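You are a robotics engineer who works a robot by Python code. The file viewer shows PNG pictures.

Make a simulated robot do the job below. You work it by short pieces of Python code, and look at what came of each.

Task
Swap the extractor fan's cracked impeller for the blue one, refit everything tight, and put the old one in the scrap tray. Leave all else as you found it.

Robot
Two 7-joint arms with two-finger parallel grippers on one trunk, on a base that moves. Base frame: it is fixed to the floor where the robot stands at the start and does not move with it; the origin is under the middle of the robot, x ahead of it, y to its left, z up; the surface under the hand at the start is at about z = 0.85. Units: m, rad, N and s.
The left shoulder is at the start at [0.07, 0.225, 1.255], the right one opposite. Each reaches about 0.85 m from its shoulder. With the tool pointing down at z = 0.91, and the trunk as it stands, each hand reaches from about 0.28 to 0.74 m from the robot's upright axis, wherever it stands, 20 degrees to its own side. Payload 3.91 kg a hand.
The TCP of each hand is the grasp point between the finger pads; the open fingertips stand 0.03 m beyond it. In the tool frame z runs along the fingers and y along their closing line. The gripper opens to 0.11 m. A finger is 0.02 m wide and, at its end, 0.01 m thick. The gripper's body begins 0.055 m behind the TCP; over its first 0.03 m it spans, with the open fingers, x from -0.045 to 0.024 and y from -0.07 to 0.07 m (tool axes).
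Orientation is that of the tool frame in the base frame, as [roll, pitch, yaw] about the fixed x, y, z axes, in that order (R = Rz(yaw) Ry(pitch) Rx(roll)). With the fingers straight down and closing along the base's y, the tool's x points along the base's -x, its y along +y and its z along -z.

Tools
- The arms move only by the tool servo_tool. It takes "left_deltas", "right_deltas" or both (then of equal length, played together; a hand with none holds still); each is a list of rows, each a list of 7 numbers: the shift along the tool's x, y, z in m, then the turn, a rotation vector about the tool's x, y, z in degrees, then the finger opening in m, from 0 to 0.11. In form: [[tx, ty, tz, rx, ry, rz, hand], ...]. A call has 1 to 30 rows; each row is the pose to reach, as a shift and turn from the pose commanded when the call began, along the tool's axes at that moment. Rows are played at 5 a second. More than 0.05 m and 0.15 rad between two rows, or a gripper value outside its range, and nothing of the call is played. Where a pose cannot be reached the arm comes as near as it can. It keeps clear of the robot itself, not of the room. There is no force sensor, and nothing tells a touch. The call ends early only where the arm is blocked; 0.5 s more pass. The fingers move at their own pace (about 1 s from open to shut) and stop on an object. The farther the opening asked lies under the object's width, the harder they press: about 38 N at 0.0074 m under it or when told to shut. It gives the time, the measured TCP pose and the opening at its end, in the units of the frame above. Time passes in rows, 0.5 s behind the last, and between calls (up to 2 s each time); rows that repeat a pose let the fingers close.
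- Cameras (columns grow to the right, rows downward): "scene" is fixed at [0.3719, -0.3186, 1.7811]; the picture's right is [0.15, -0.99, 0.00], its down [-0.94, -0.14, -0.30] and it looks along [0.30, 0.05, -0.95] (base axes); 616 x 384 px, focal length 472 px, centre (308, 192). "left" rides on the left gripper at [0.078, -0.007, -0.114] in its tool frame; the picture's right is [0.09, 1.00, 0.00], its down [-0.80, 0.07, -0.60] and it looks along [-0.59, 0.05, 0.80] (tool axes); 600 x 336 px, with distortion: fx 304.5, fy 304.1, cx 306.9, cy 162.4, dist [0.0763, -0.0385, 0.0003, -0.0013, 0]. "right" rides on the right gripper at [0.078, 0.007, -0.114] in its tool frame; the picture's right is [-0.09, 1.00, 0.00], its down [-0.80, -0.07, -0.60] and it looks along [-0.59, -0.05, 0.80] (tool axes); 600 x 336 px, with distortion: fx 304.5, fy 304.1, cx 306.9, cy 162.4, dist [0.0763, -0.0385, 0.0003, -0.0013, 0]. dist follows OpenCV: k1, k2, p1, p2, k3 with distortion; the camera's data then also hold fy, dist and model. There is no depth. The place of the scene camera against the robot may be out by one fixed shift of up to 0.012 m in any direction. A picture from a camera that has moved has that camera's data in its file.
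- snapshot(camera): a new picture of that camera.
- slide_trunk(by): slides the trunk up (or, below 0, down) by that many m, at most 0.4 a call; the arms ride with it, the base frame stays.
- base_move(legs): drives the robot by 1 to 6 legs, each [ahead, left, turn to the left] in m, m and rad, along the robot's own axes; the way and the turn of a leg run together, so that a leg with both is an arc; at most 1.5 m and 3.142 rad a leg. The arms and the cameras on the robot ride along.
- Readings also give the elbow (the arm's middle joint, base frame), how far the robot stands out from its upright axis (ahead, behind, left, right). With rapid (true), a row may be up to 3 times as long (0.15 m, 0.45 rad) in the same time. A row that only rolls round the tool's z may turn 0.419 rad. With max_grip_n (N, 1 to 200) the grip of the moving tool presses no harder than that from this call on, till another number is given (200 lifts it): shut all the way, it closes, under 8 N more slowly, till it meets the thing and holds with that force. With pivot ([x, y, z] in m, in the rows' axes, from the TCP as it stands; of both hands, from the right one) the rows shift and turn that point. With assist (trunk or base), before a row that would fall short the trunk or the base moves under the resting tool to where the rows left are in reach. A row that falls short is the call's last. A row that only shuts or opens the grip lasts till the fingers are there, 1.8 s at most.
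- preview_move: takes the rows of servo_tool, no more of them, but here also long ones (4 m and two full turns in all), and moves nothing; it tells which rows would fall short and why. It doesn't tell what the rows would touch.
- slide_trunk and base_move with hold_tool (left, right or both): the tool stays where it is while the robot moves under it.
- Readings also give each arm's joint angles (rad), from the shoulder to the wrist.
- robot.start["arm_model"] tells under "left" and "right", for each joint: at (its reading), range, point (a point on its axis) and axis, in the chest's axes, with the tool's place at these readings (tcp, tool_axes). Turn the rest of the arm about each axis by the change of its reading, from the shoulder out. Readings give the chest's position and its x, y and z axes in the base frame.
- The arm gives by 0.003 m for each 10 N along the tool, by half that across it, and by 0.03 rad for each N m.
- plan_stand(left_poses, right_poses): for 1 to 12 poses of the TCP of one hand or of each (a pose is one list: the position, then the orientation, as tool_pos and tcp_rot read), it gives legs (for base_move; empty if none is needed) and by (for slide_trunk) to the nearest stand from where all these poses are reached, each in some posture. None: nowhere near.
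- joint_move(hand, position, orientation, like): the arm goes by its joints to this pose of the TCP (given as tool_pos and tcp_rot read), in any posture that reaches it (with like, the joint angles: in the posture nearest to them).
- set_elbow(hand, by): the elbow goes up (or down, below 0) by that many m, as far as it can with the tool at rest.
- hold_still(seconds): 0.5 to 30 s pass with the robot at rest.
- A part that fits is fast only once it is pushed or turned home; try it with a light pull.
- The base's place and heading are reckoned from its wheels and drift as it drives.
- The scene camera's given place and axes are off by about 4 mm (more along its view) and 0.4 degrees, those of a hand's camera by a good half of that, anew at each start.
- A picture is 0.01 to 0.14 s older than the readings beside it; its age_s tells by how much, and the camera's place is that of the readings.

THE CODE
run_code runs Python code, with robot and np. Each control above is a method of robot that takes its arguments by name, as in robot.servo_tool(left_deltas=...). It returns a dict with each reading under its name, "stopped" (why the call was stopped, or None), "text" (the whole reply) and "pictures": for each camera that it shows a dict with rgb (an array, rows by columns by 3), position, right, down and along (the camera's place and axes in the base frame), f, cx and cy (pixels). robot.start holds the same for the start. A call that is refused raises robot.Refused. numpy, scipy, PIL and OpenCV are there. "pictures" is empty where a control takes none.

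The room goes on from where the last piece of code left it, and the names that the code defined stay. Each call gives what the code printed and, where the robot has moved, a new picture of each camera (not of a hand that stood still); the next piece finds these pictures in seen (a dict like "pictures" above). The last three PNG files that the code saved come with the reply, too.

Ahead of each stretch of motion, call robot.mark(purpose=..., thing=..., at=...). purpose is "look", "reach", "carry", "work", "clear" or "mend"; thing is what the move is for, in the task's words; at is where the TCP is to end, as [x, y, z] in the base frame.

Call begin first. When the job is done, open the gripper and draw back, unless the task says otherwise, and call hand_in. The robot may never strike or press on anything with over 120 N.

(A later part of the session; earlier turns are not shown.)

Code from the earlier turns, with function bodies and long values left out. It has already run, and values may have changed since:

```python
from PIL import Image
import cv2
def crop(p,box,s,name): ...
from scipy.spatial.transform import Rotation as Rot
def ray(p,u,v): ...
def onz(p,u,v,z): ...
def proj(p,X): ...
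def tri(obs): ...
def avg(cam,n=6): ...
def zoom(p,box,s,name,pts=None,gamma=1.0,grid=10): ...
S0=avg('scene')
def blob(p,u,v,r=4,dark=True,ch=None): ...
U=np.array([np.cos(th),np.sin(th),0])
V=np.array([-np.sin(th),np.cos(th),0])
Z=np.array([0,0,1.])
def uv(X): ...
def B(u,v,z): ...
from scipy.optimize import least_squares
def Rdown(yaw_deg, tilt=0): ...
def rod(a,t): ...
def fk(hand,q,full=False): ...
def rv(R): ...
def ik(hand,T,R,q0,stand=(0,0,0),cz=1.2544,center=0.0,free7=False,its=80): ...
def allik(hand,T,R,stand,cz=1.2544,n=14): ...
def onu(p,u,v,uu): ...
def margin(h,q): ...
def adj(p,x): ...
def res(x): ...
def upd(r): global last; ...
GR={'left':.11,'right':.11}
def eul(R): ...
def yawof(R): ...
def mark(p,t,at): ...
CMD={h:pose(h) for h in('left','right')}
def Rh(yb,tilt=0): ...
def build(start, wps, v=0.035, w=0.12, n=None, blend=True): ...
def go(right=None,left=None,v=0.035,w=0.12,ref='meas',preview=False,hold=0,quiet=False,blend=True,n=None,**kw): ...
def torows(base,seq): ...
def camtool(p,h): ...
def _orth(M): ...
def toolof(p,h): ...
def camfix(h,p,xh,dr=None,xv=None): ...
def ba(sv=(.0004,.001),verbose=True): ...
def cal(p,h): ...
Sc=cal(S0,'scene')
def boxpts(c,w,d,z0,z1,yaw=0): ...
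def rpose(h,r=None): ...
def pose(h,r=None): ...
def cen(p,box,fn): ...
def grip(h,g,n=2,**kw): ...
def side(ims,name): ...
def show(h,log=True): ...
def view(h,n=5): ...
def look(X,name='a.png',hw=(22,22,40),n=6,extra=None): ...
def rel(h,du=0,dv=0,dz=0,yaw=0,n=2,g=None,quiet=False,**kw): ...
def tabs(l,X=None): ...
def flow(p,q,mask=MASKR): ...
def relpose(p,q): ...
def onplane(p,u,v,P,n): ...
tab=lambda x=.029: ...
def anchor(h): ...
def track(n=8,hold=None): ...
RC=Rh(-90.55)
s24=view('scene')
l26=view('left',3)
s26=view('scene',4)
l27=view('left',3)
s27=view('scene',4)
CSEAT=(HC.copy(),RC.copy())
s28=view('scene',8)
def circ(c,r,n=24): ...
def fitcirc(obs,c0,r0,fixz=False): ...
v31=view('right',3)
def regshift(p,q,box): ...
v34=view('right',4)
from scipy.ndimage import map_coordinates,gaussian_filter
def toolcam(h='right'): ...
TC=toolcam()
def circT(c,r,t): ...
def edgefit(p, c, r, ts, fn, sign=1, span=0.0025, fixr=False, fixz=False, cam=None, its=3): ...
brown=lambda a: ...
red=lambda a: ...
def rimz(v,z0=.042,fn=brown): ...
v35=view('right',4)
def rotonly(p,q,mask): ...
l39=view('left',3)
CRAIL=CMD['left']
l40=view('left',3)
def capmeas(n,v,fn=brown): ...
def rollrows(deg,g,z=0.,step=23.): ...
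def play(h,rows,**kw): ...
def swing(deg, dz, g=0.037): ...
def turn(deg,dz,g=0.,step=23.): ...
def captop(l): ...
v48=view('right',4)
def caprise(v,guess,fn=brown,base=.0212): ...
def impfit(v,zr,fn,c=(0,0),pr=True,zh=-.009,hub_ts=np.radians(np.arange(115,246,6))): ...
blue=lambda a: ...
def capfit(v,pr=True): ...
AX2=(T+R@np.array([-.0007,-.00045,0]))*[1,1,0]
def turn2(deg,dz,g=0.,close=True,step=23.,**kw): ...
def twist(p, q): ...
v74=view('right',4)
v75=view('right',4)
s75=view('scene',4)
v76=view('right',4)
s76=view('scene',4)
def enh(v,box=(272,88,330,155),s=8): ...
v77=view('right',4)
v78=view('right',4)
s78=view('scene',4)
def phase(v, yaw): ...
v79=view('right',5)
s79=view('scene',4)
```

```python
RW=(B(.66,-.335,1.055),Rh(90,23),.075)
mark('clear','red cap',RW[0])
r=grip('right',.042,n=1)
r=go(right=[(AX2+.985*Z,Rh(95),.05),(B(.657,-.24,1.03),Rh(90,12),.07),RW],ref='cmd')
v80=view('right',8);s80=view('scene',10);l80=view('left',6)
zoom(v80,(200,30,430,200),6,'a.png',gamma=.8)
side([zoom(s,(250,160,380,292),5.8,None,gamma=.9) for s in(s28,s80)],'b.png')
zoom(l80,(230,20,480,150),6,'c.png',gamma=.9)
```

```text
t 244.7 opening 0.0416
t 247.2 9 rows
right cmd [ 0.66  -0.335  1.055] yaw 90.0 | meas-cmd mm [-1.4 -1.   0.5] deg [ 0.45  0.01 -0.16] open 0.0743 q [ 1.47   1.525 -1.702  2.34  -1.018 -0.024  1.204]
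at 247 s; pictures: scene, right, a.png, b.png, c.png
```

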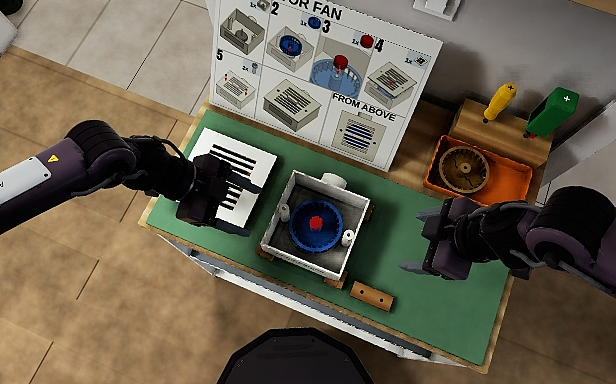

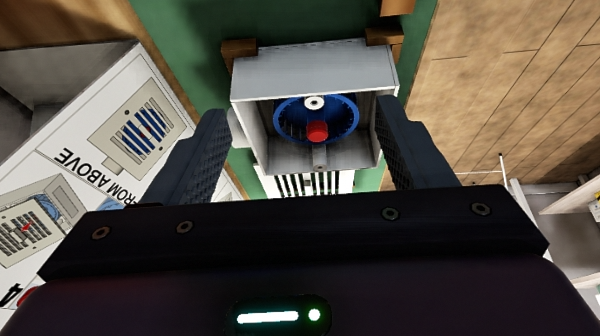

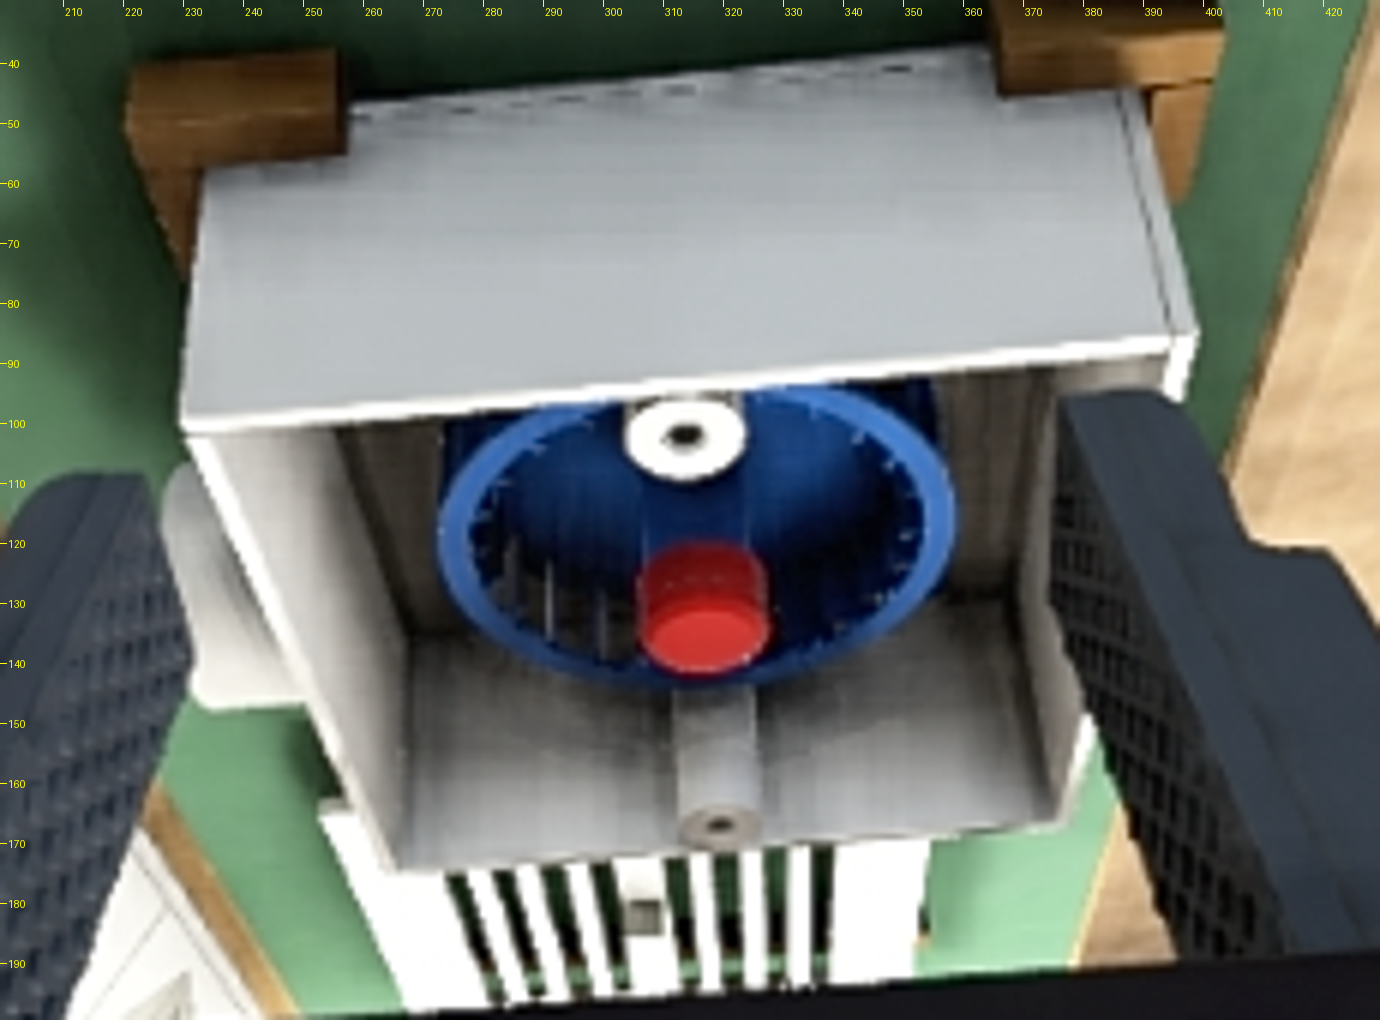

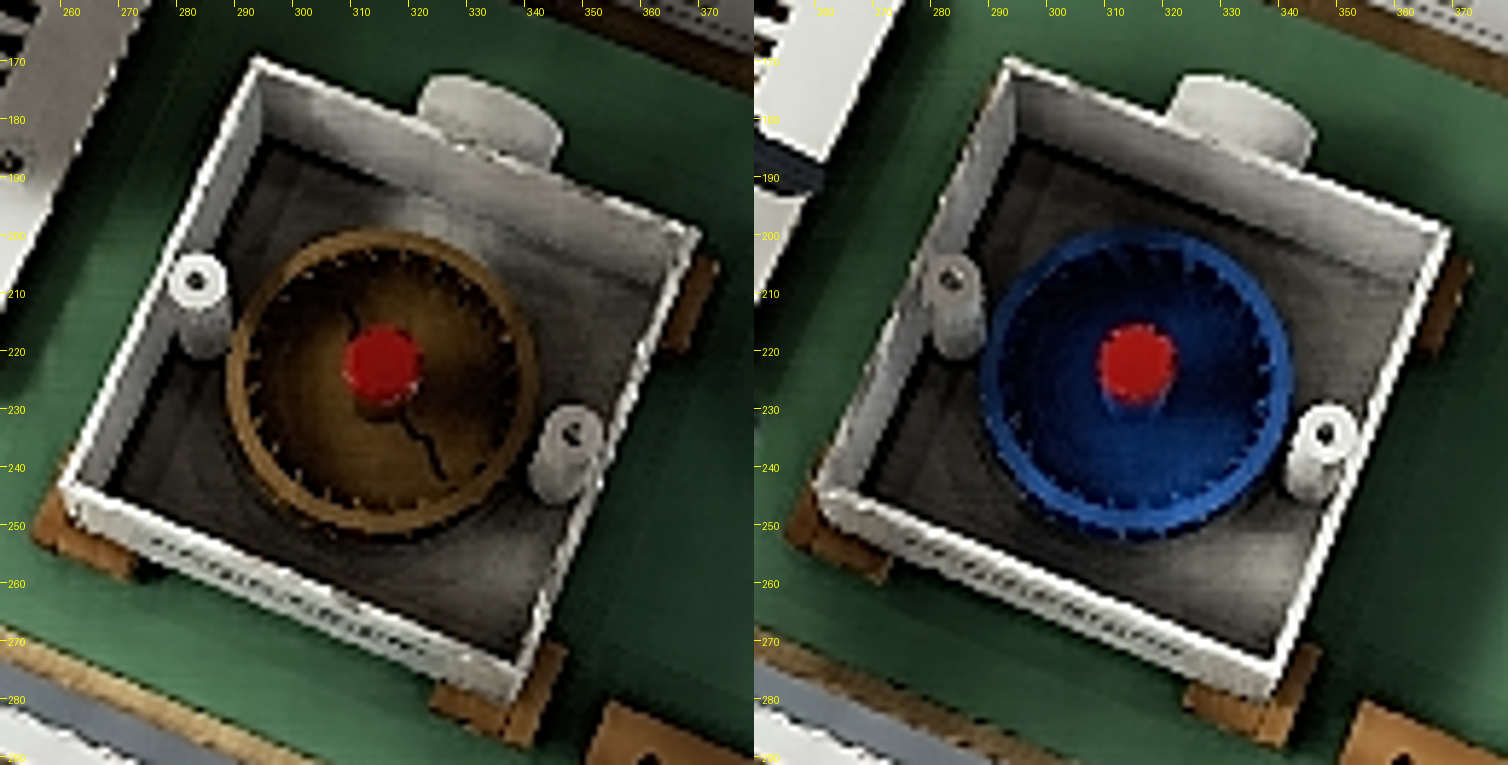

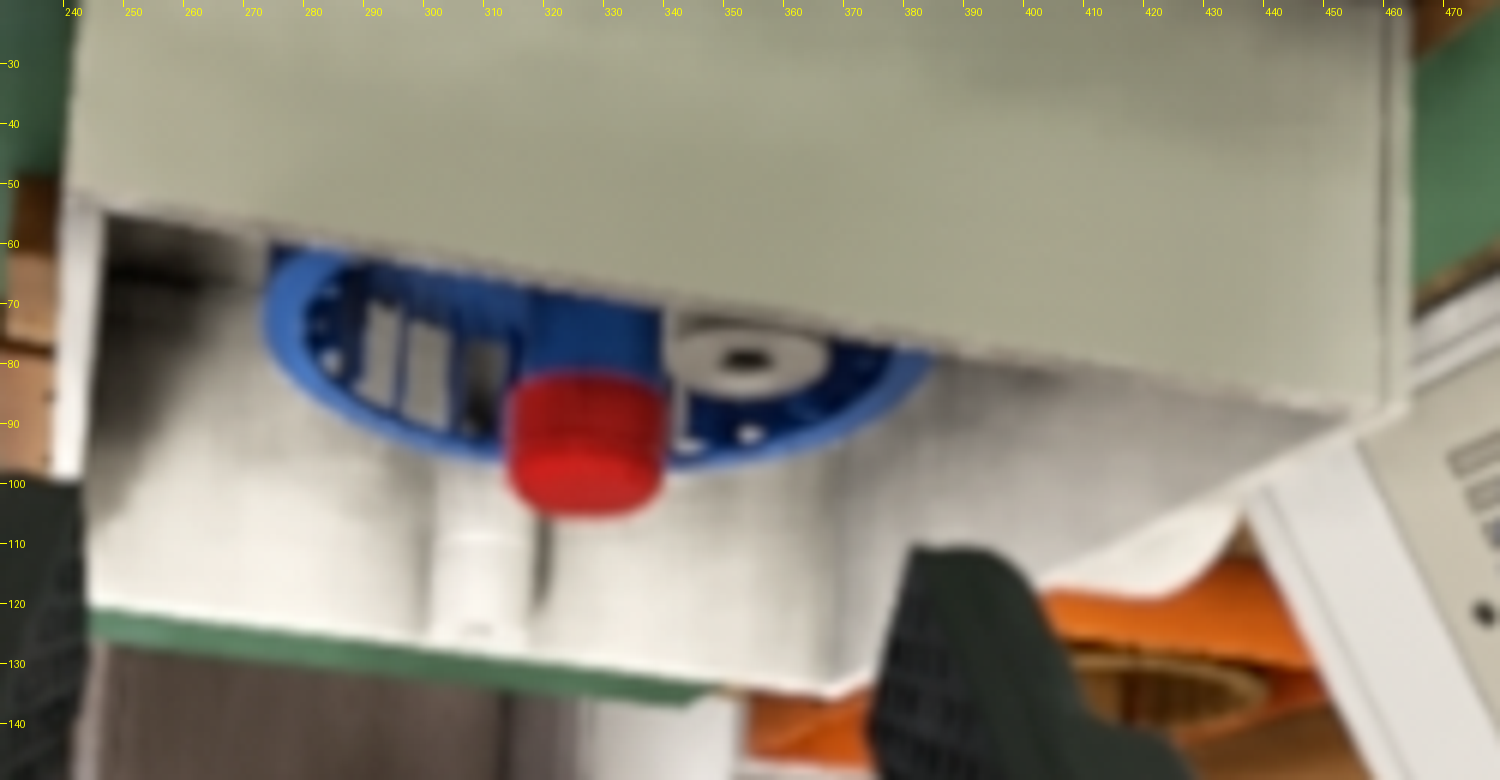

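```python
def edgeline(p,A,Bp,n_out,z,span=.004,N=30,sign=1):
    # sub-pixel outer edge (bright inside) along A..B at height z ; returns offsets (m) along n_out and positions
    im=gaussian_filter(p['rgb'].astype(float).min(2),.5);ts=np.linspace(0,1,N);ds=np.linspace(-span,span,41);out=[]
    for t in ts:
        P=proj(p,(A+t*(Bp-A))*[1,1,0]+z*Z+ds[:,None]*n_out);val=map_coordinates(im,[P[:,1],P[:,0]],order=3);g=-sign*np.gradient(val);k=g[3:-3].argmax()+3
        w=np.clip(g-.5*g[k],0,None);w[np.abs(np.arange(41)-k)>10]=0;out.append((ds*w).sum()/w.sum())
    out=np.array(out);c=least_squares(lambda c:(c[0]+c[1]*(ts-.5)-out)*1000,[0,0],loss='cauchy',f_scale=.3,x_scale=.001).x
    return c[0]*1000,np.degrees(c[1]/np.linalg.norm(Bp-A))
for nm,s in(('s28',s28),('s80',s80)):
    print(nm,'back',np.round(edgeline(s,B(.7335,-.085,0),B(.7335,-.125,0),U,.929),2),np.round(edgeline(s,B(.7325,-.19,0),B(.7325,-.233,0),U,.929),2),'left',np.round(edgeline(s,B(.585,-.079,0),B(.725,-.0795,0),V,.929),2),'right',np.round(edgeline(s,B(.60,-.238,0),B(.70,-.239,0),-V,.929),2),'front in',np.round(edgeline(s,B(.578,-.09,0),B(.577,-.23,0),U,.929),2))
    print('   bosses',uv(onz(s,*blob(s,283.3,208,3),.9284)),uv(onz(s,*blob(s,348.2,234.5,3),.9284)),'cap',uv(onz(s,*cen(s,(305,212,326,233),lambda a:np.clip(a[...,0]-a[...,1]-60,0,40)),.92)))
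print('right cam',uv(onz(v80,313.7,101.9,.9284)),uv(onz(v80,319.6,167,.9284)))
print('wall',edgeline(v80,B(.585,-.238,0),B(.72,-.239,0),-V,.929))
zoom(v48,(470,0,600,200),6,'a.png',gamma=.7)
zoom(v35,(0,0,120,80),8,'b.png',gamma=.7)
zoom(v76,(0,120,140,270),7,'c.png',gamma=.7)
```

```text
s28 back [ 0.68 -0.05] [ 1.05 -0.3 ] left [ 0.27 -0.14] right [-0.01 -0.33] front in [ 0.54 -0.03]
   bosses [ 0.6545 -0.0924  0.9284] [ 0.6531 -0.2242  0.9284] cap [ 0.6541 -0.1578  0.92  ]
s80 back [0.55 0.31] [1.53 0.21] left [ 0.14 -0.09] right [-0.08 -0.4 ] front in [0.78 0.26]
   bosses [ 0.6546 -0.0923  0.9284] [ 0.6534 -0.2241  0.9284] cap [ 0.6543 -0.1583  0.92  ]
right cam [ 0.6533 -0.2221  0.9284] [ 0.654  -0.0892  0.9284]
wall (np.float64(-2.7266442008185394), np.float64(-0.13122929563121338))
at 247 s; pictures: a.png, b.png, c.png
```

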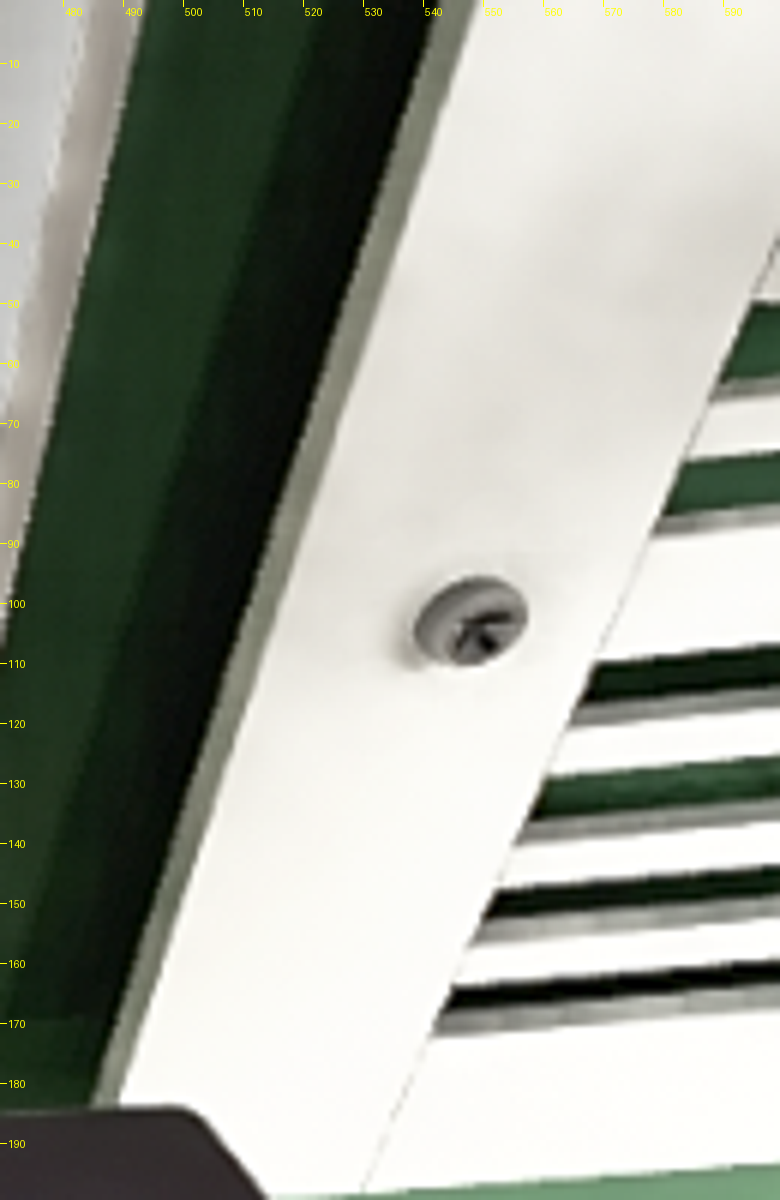

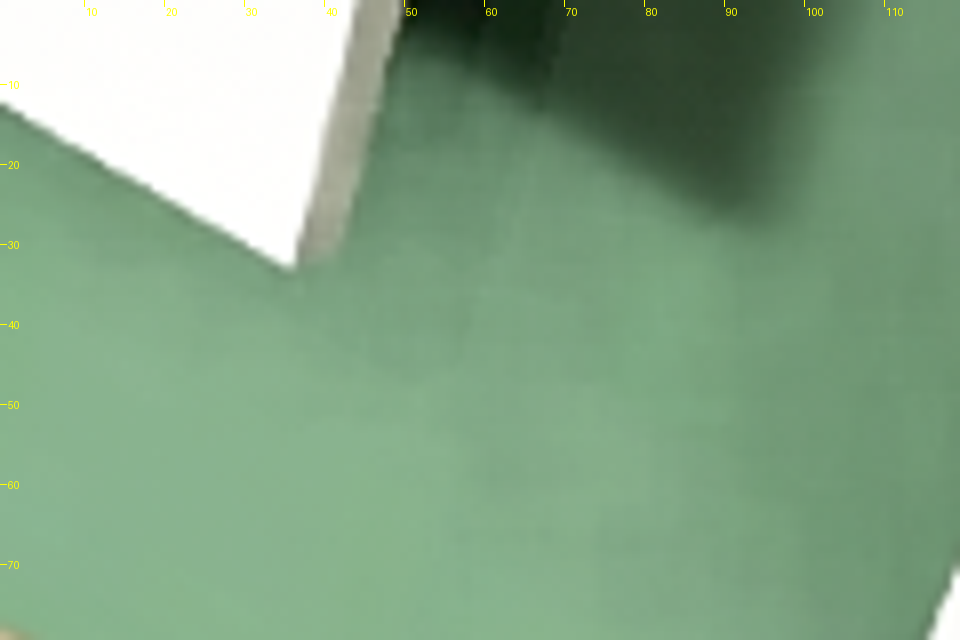

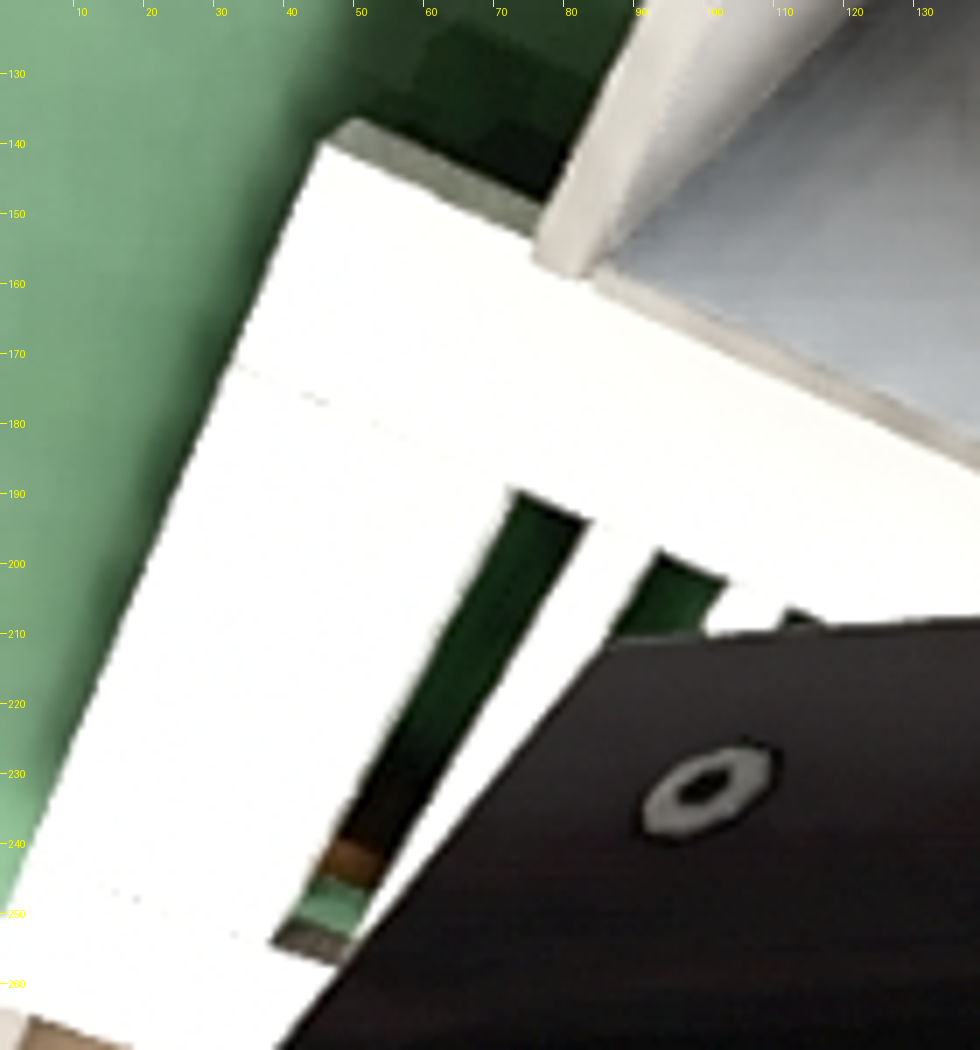

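```python
mark('reach','grille',CRAIL[0])
r=go(left=[(B(.665,.04,.975),Rh(-88,10),.04),(CRAIL[0]+.03*Z,RC,.03),(CRAIL[0]-.0008*Z,RC,.028)],ref='cmd')
l81=view('left',4)
TCL=toolcam('left')
def coverpose(p,q):
    # shift and turn of the grille in the left hand between two pictures (slots' ends and edges lie in the grille's top plane)
    m=np.zeros((336,600),np.uint8);m[2:95,185:465]=255;m[95:186,185:250]=255;m[95:195,380:440]=255
    g=lambda x:gaussian_filter(np.clip(x['rgb'].astype(float).min(2)/np.percentile(x['rgb'][:90,130:480].min(2),75),.35,.85),1.0)
    a,b=g(p),g(q);gy,gx=np.gradient(a);k=(np.hypot(gx,gy)>.025)&(m>0);k[70:120,285:345]=False
    vv,uu=np.nonzero(k);X=np.array([onz(TCL,u,v,.0322) for u,v in zip(uu[::2],vv[::2])]);ref=a[vv[::2],uu[::2]];c=np.array([0,0,.0322])
    def f(x):
        P=proj(TCL,(X-c)@Rot.from_rotvec([0,x[4],x[3]]).as_matrix().T+c+x[:3]);return np.r_[map_coordinates(b,[P[:,1],P[:,0]],order=1)-ref,x[4]*5]
    s=least_squares(f,np.zeros(5),x_scale=[.001]*3+[.01]*2,loss='soft_l1',f_scale=.03,diff_step=None,jac='3-point');print('grille shift mm',np.round(s.x[:3]*1000,2),'turn z,y deg',np.round(np.degrees(s.x[3:]),2),round(np.abs(s.fun).mean(),3));return s.x
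coverpose(l26,l27);coverpose(l26,l39);coverpose(l26,l40);x=coverpose(l26,l81)
side([zoom(v,(170,0,470,200),2.6,None,grid=20) for v in(l26,l81)],'a.png')
```

```text
t 250.2 10 rows
left cmd [0.68   0.0595 0.9129] yaw -90.5 | meas-cmd mm [ 1.2 -2.9  0.6] deg [0.03 0.11 0.04] open 0.0282 q [ 1.485  0.283 -2.077  1.196 -1.044  0.106  0.518]
grille shift mm [-0.01 -0.    0.04] turn z,y deg [0.01 0.02] 0.008
grille shift mm [ 0.    0.18 -0.88] turn z,y deg [ 0.04 -1.06] 0.047
grille shift mm [0.11 0.07 0.85] turn z,y deg [ 0.11 -0.78] 0.061
grille shift mm [ 1.19 -0.22 -0.3 ] turn z,y deg [ 0.17 -0.9 ] 0.063
at 250 s; pictures: scene, left, a.png
```

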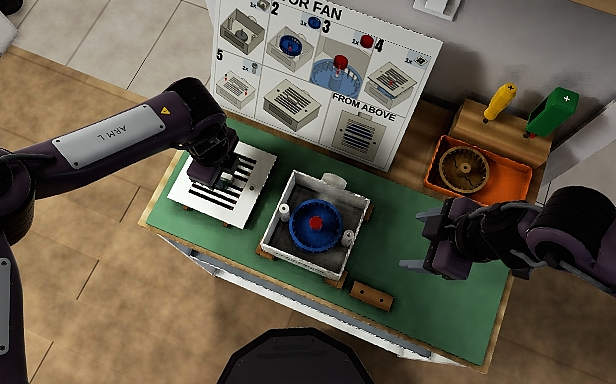

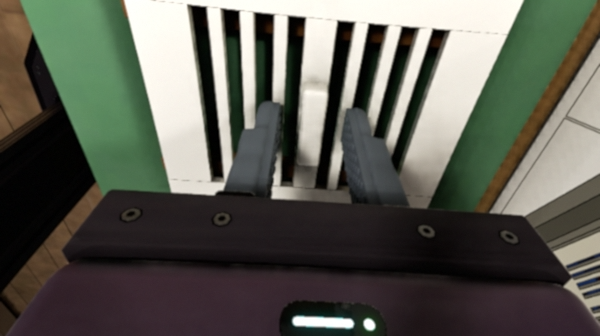

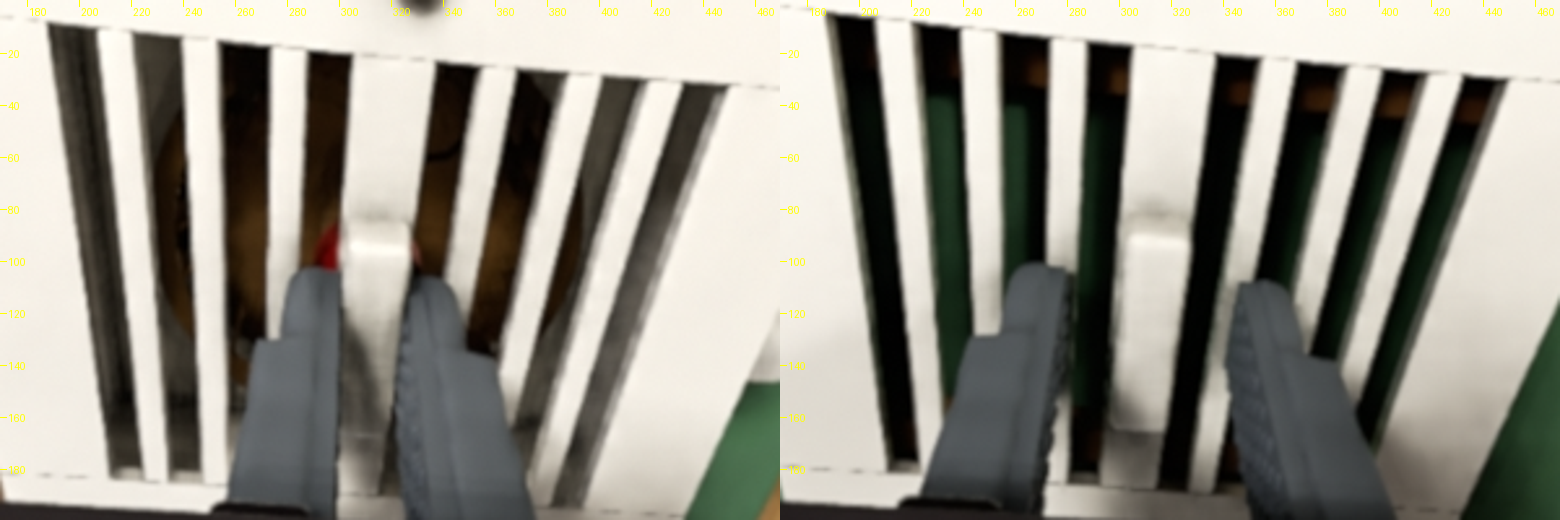

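```python
r=grip('left',0.,n=1)
HC2=CSEAT[0]-CSEAT[1]@np.array([.0012,0,0])+B(.0002,0,0)
mark('carry','grille onto the fan',HC2)
r=go(left=[(CRAIL[0]+.07*Z,),(B(.676,.04,1.008),),(HC2+.045*Z,),(HC2+.024*Z,)],ref='cmd',v=.022)
l82=view('left',5);v82=view('right',6);s82=view('scene',8)
coverpose(l26,l82);coverpose(l39,l82)
zoom(v82,(200,30,430,200),6,'a.png',gamma=.9)
side([zoom(s,(245,160,385,292),5.4,None,gamma=.9) for s in(s26,s82)],'b.png')
```

```text
t 251.3 opening 0.0113
t 255.2 17 rows
left cmd [ 0.6539 -0.1582  0.9902] yaw -90.5 | meas-cmd mm [ 0.2 -2.1  0.2] deg [-0.    0.16  0.01] open 0.0112 q [ 1.609 -0.045 -1.943  1.45  -1.203  0.082  1.058]
grille shift mm [ 1.12 -0.03  0.88] turn z,y deg [0.25 0.11] 0.031
grille shift mm [ 1.22 -0.28  2.01] turn z,y deg [0.3  1.75] 0.053
at 255 s; pictures: scene, left, a.png, b.png
```

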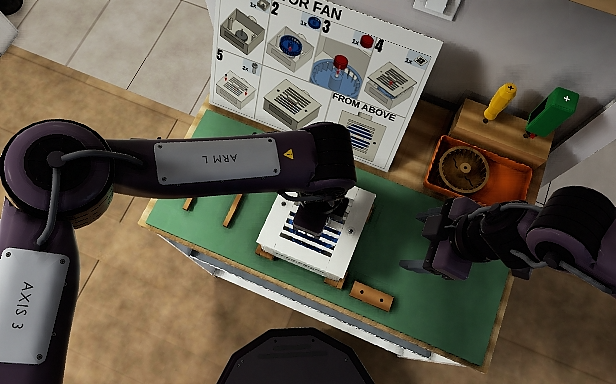

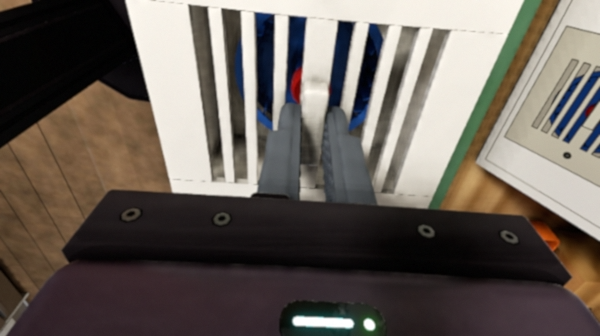

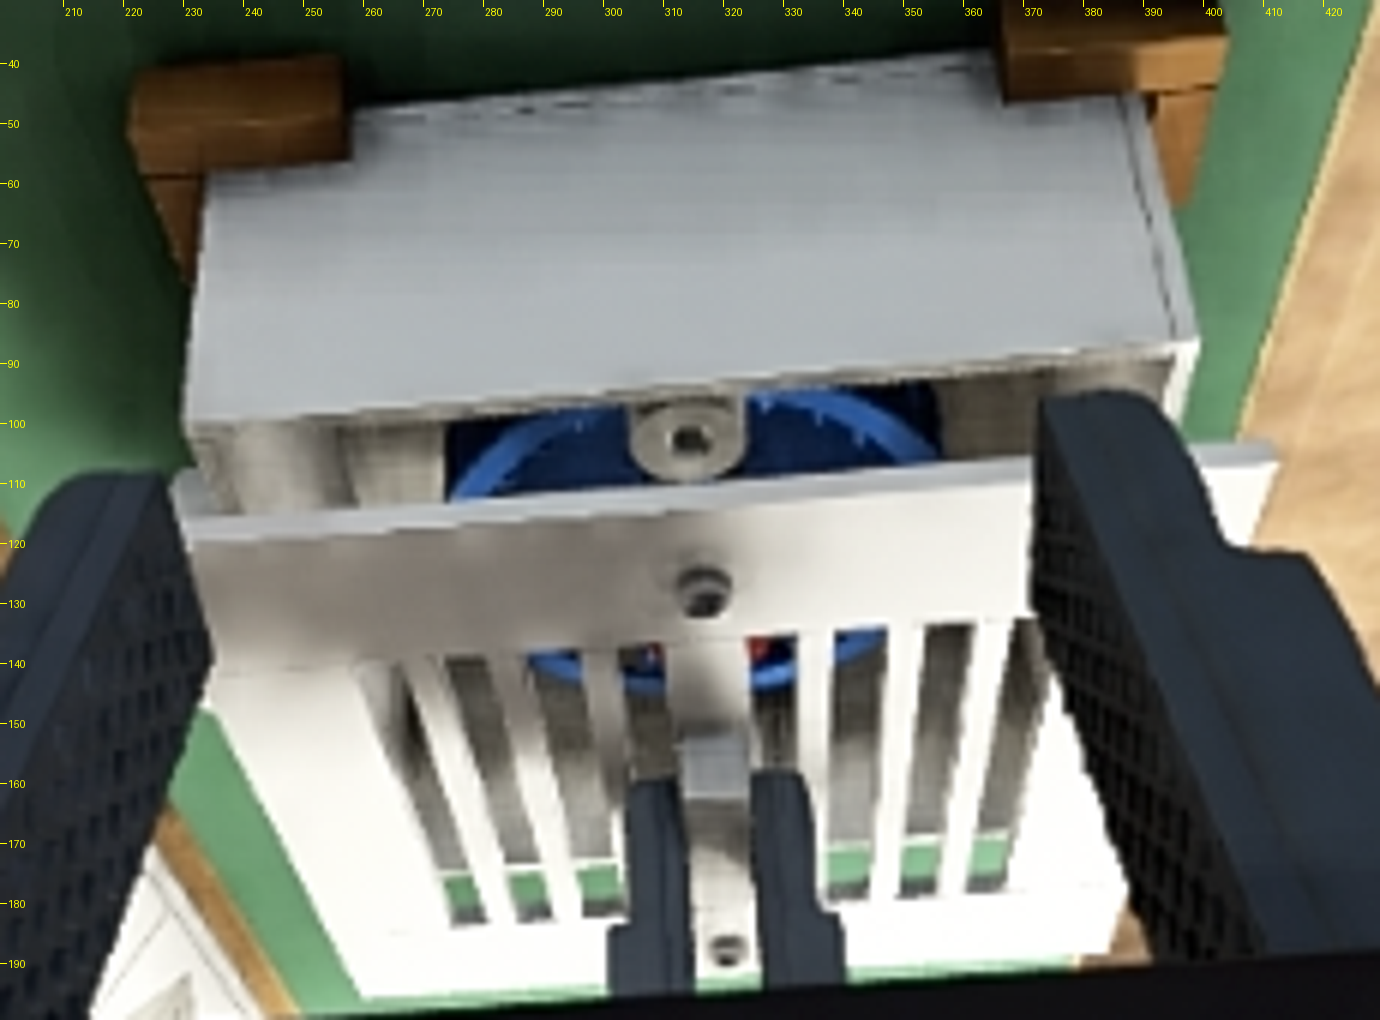

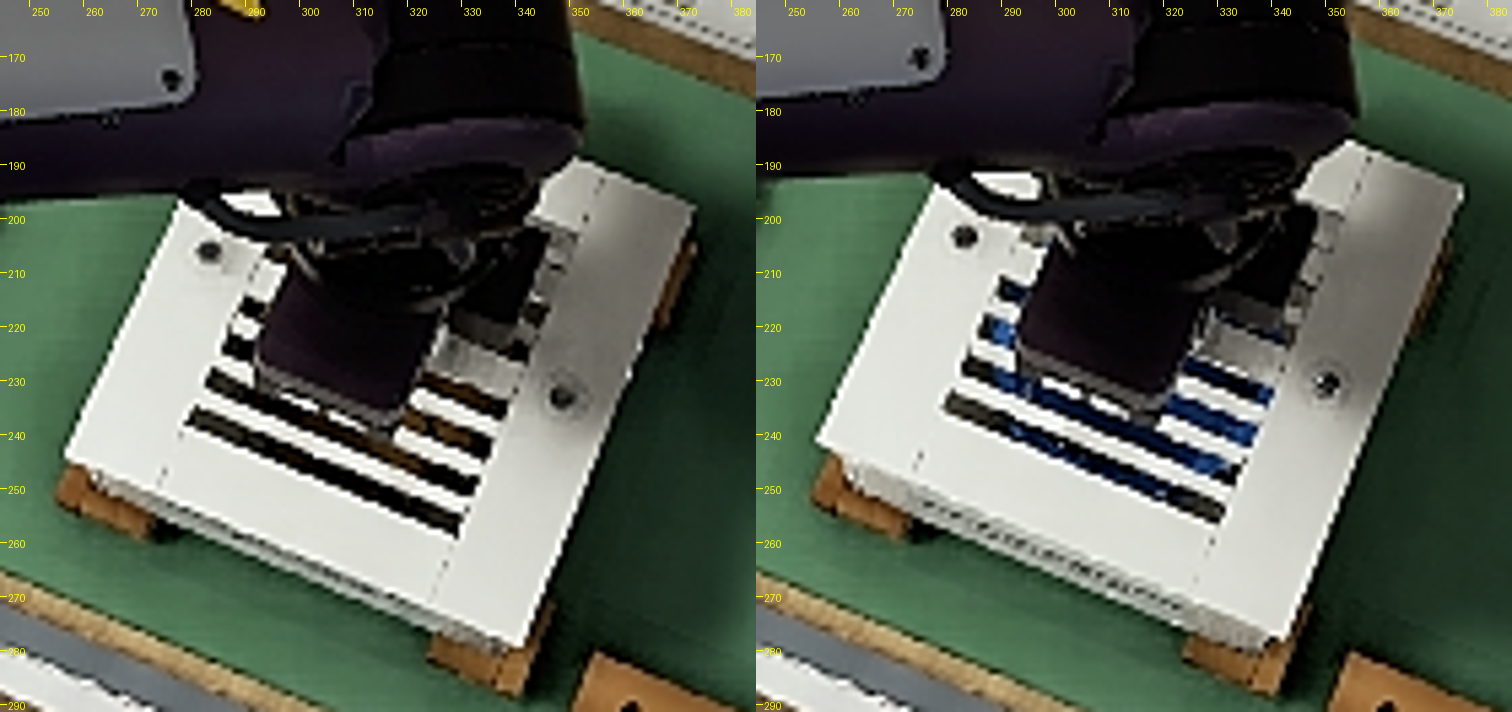

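```python
def coveredges(s,z):
    L=edgeline(s,B(.58,-.0752,0),B(.665,-.0757,0),V,z);Rr=edgeline(s,B(.58,-.2422,0),B(.72,-.243,0),-V,z);Bk=edgeline(s,B(.7372,-.205,0),B(.7370,-.238,0),U,z);F=edgeline(s,B(.5705,-.085,0),B(.5695,-.235,0),-U,z,span=.003)
    print('left',np.round(L,2),'right',np.round(Rr,2),'back',np.round(Bk,2),'front',np.round(F,2),' -> v %.2f  u %.2f'%((L[0]-Rr[0])/2,(Bk[0]-F[0])/2))
coveredges(S0|Sc,.9335);coveredges(s24,.9335);coveredges(s26,.9335);coveredges(s27,.9415);coveredges(s82,.9572)
print('scene screws',uv(onz(s82,*blob(s82,283,203.3,4),.9602)),uv(onz(s82,*blob(s82,350,230.6,4),.9602)),'first',uv(onz(s26,*blob(s26,283.3,206,4),.9405)),uv(onz(s26,*blob(s26,348.7,233,4),.9405)),uv(onz(Sc,283.51,207.14,.9365)),uv(onz(Sc,348.57,233.72,.9365)))
a=blob(v82,316.7,128.3,7);b=blob(v82,320.7,187.7,5);c=blob(v82,314.2,102.4,5);print(a,b,c)
print('right cam: screws',uv(onz(v82,*a,.9590)),uv(onz(v82,*b,.9590)),'bosses',uv(onz(v82,314.2,102.4,.9284)),uv(onz(v82,320.1,167.6,.9284)))
print('cover edge',edgeline(v82,B(.60,-.2422,0),B(.71,-.243,0),-V,.9532,span=.005),'wall',edgeline(v80,B(.585,-.238,0),B(.72,-.239,0),-V,.929,span=.005))
```

```text
left [ 1.39 -0.17] right [-0.51  0.23] back [0.27 0.06] front [0.09 0.04]  -> v 0.95  u 0.09
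left [0.83 0.06] right [ 0.03 -0.04] back [ 0.74 -0.64] front [-0.09 -0.03]  -> v 0.40  u 0.41
left [ 0.96 -0.25] right [-0.04  0.24] back [ 0.65 -0.39] front [-0.44  0.09]  -> v 0.50  u 0.55
left [ 0.45 -0.15] right [0.38 0.21] back [ 0.69 -0.03] front [-0.25 -0.1 ]  -> v 0.03  u 0.47
left [-0.09 -0.23] right [0.97 0.33] back [ 0.52 -0.11] front [-0.52  0.2 ]  -> v -0.53  u 0.52
scene screws [ 0.6547 -0.0937  0.9602] [ 0.654  -0.2259  0.9602] first [ 0.6548 -0.093   0.9405] [ 0.6528 -0.224   0.9405] [ 0.6543 -0.0928  0.9365] [ 0.6532 -0.2238  0.9365]
(np.float64(316.31249403455195), np.float64(127.83067672043522)) (np.float64(320.66723207401697), np.float64(187.99745566692366)) (np.float64(314.53899583250643), np.float64(102.98028709400012))
right cam: screws [ 0.6535 -0.2248  0.959 ] [ 0.6552 -0.0934  0.959 ] bosses [ 0.6539 -0.2248  0.9284] [ 0.6541 -0.0928  0.9284]
cover edge (np.float64(0.6993384953504177), np.float64(0.40502048988816625)) wall (np.float64(-2.7313307954016564), np.float64(-0.14551947560059655))
at 255 s; pictures: none, as the robot has not moved
```

```python
HC3=HC2+B(0,.0010,0);RC3=rod(Z,np.radians(.2))@RC
r=go(left=[(HC3+.017*Z,RC3),(HC3+.0062*Z,RC3)],ref='cmd',n=6,blend=False)
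v83=view('right',6);s83=view('scene',8)
coveredges(s83,.9394)
zoom(v83,(280,85,360,195),9,'a.png',gamma=.9)
```

```text
t 256.6 6 rows
left cmd [ 0.6539 -0.1572  0.9724] yaw -90.3 | meas-cmd mm [ 0.6 -0.8  0.2] deg [ 0.12  0.18 -0.15] open 0.0112 q [ 1.576 -0.052 -1.967  1.422 -1.178  0.061  1.04 ]
left [ 1.22 -0.11] right [0.   0.17] back [ 1.   -0.73] front [-0.53  0.11]  -> v 0.61  u 0.77
at 257 s; pictures: scene, left, a.png
```

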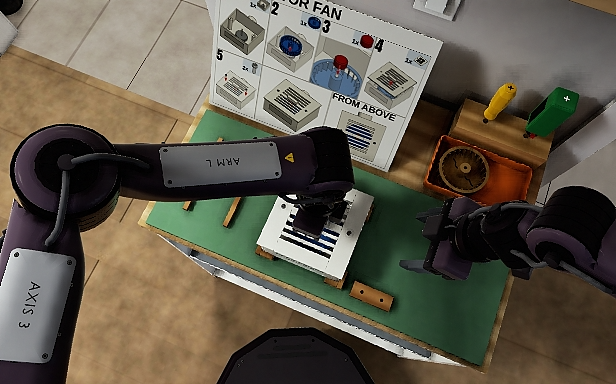

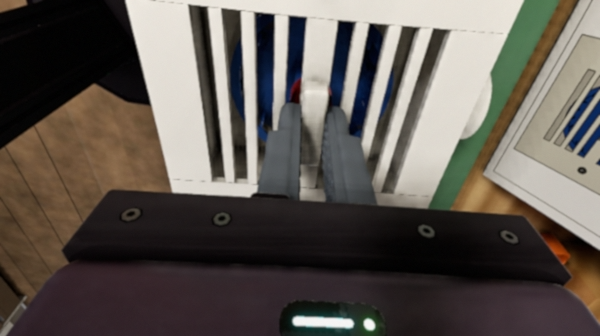

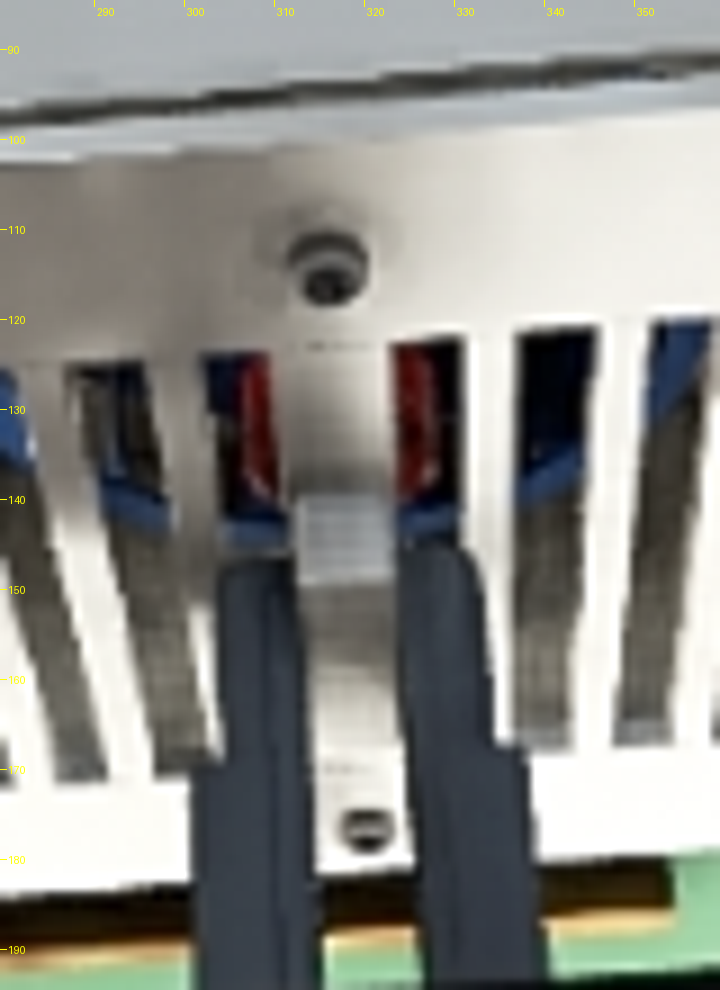

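```python
import inspect
print(CMD, GR)
print(HC3, uv(HC3), uv(CMD['left'][0]))
```

```text
{'left': (array([ 0.596 , -0.3116,  0.9724]), array([[ 0.2492,  0.9685,  0.    ],
       [ 0.9685, -0.2492,  0.    ],
       [ 0.    ,  0.    , -1.    ]])), 'right': (array([ 0.5587, -0.4855,  1.055 ]), array([[-0.2239, -0.97  ,  0.0951],
       [-0.8929,  0.2433,  0.379 ],
       [-0.3907,  0.    , -0.9205]]))} {'left': np.float64(0.0), 'right': np.float64(0.075)}
[ 0.596  -0.3116  0.9662] [ 0.6539 -0.1572  0.9662] [ 0.6539 -0.1572  0.9724]
at 257 s; pictures: none, as the robot has not moved
```

```python
mark('carry','grille',HC3)
show('left')
rel('left',dz=-4,n=3)
rel('left',dz=-2.5,n=2)
s,l,v=look(B(.6537,-.159,.9335),hw=(50,160,110))
coveredges(s,.9335)
```

```text
left cmd [ 0.6539 -0.1572  0.9724] yaw -90.3 | meas-cmd mm [ 0.6 -0.8  0.2] deg [ 0.12  0.18 -0.15] open 0.0112 q [ 1.576 -0.052 -1.967  1.422 -1.178  0.061  1.04 ]
t 257.6 3 rows
left cmd [ 0.6539 -0.1572  0.9684] yaw -90.3 | meas-cmd mm [ 1.8 -1.9  1.5] deg [ 0.13 -0.43 -0.08] open 0.0113 q [ 1.571 -0.052 -1.97   1.422 -1.169  0.049  1.042]
t 258.3 2 rows
left cmd [ 0.6539 -0.1572  0.9659] yaw -90.3 | meas-cmd mm [ 0.2 -2.6  2.4] deg [ 0.09 -0.55 -0.02] open 0.0113 q [ 1.567 -0.054 -1.972  1.419 -1.168  0.045  1.04 ]
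left [1.08 0.4 ] right [0.35 0.06] back [ 3.25 -0.21] front [-1.3   0.12]  -> v 0.37  u 2.27
at 258 s; pictures: scene, left, a.png
```

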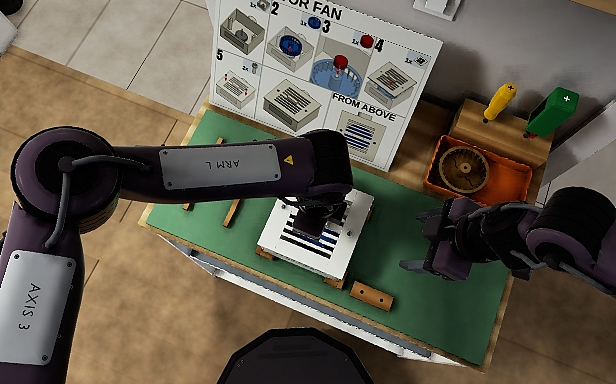

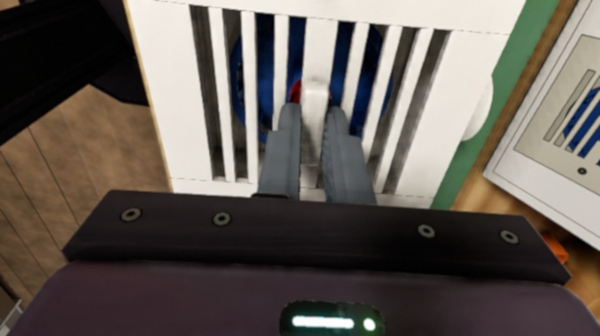

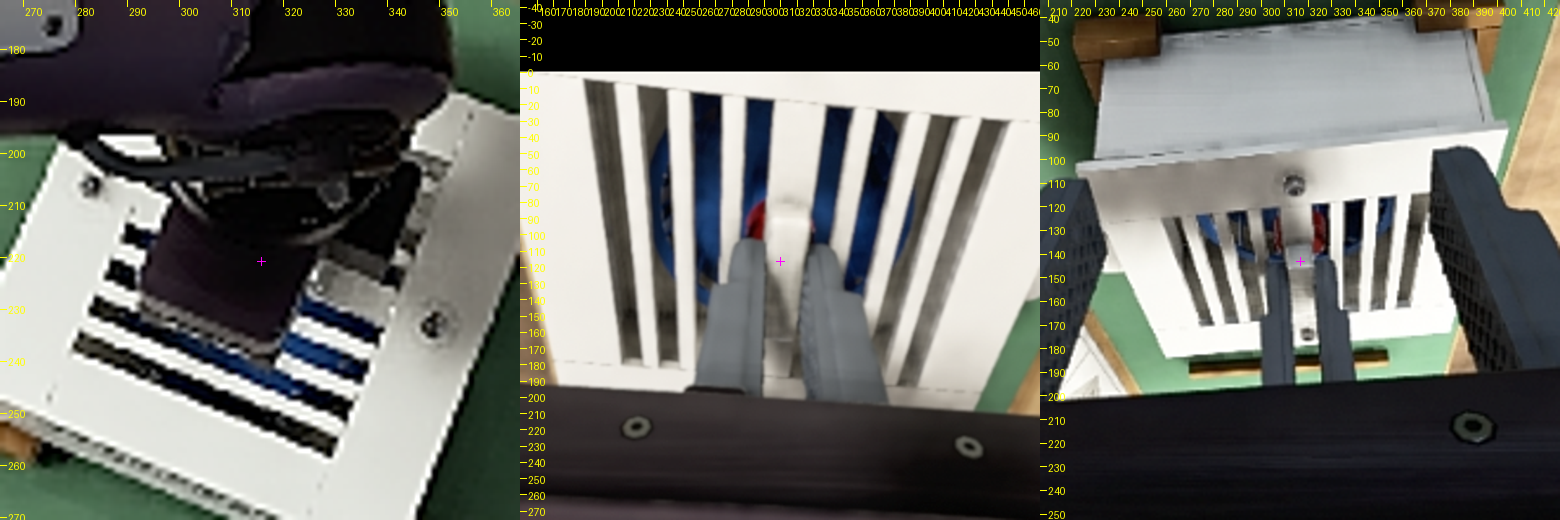

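```python
v=view('right',8); s=view('scene',8); l=view('left',6)
a=zoom(v,(205,25,415,205),7,None,[],.8,grid=10)
side([a],'a.png')
b=zoom(s,(240,170,400,310),8,None,[],.8,grid=10)
side([b],'b.png')
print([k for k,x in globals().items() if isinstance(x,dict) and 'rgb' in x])
show('left');show('left')
```

```text
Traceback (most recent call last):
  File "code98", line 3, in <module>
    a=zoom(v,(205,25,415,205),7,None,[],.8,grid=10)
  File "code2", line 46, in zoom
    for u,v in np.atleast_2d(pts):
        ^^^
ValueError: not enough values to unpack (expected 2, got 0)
at 258 s; pictures: none, as the robot has not moved
```

```python
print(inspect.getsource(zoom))
a=zoom(v,(205,25,415,205),7,None,None,.8,grid=10)
side([a],'a.png')
b=zoom(s,(240,170,400,310),8,None,None,.8,grid=10)
side([b],'b.png')
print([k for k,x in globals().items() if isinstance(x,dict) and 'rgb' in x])
show('left');show('left')
```

```text
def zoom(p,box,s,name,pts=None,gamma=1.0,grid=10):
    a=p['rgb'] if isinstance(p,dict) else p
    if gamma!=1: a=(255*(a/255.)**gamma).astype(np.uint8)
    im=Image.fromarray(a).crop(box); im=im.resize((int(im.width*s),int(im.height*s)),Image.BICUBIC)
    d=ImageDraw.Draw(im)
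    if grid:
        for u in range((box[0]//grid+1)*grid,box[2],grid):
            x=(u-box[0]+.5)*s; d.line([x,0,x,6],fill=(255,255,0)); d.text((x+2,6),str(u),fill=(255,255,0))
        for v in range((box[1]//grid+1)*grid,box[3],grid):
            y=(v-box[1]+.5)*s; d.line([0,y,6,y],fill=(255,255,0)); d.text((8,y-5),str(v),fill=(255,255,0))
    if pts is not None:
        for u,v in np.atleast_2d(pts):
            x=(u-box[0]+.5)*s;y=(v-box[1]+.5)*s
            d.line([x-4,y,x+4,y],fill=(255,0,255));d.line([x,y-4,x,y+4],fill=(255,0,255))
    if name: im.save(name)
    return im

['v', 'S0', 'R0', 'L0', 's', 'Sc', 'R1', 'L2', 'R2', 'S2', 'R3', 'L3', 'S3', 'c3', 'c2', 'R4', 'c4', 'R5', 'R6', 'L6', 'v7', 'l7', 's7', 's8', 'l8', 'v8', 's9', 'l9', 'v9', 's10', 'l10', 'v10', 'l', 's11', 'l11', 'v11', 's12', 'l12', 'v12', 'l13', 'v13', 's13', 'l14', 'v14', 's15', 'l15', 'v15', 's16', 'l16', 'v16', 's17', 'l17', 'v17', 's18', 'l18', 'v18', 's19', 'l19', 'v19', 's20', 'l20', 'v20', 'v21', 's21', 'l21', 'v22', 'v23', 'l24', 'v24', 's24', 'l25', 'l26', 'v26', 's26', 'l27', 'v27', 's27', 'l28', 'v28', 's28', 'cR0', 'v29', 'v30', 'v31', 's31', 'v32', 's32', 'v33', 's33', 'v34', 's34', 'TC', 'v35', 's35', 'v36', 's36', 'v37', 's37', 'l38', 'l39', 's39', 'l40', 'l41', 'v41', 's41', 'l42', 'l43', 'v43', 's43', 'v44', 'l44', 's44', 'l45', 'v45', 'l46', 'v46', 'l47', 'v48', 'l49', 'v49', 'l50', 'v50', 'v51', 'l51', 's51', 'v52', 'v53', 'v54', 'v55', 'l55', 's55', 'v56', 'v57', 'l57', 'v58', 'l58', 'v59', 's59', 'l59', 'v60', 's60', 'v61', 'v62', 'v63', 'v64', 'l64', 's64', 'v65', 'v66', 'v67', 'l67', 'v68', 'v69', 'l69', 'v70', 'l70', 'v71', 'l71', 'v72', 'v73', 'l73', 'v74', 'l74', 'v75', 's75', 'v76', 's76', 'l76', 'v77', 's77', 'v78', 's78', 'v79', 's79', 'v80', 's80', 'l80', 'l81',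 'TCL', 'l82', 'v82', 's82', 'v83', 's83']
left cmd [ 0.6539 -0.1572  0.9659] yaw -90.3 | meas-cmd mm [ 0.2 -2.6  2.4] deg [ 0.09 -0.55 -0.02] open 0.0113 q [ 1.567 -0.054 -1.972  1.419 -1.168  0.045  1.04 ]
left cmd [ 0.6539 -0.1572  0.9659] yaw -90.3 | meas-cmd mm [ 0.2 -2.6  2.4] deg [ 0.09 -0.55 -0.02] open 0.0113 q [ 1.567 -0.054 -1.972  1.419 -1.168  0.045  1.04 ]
at 258 s; pictures: a.png, b.png
```

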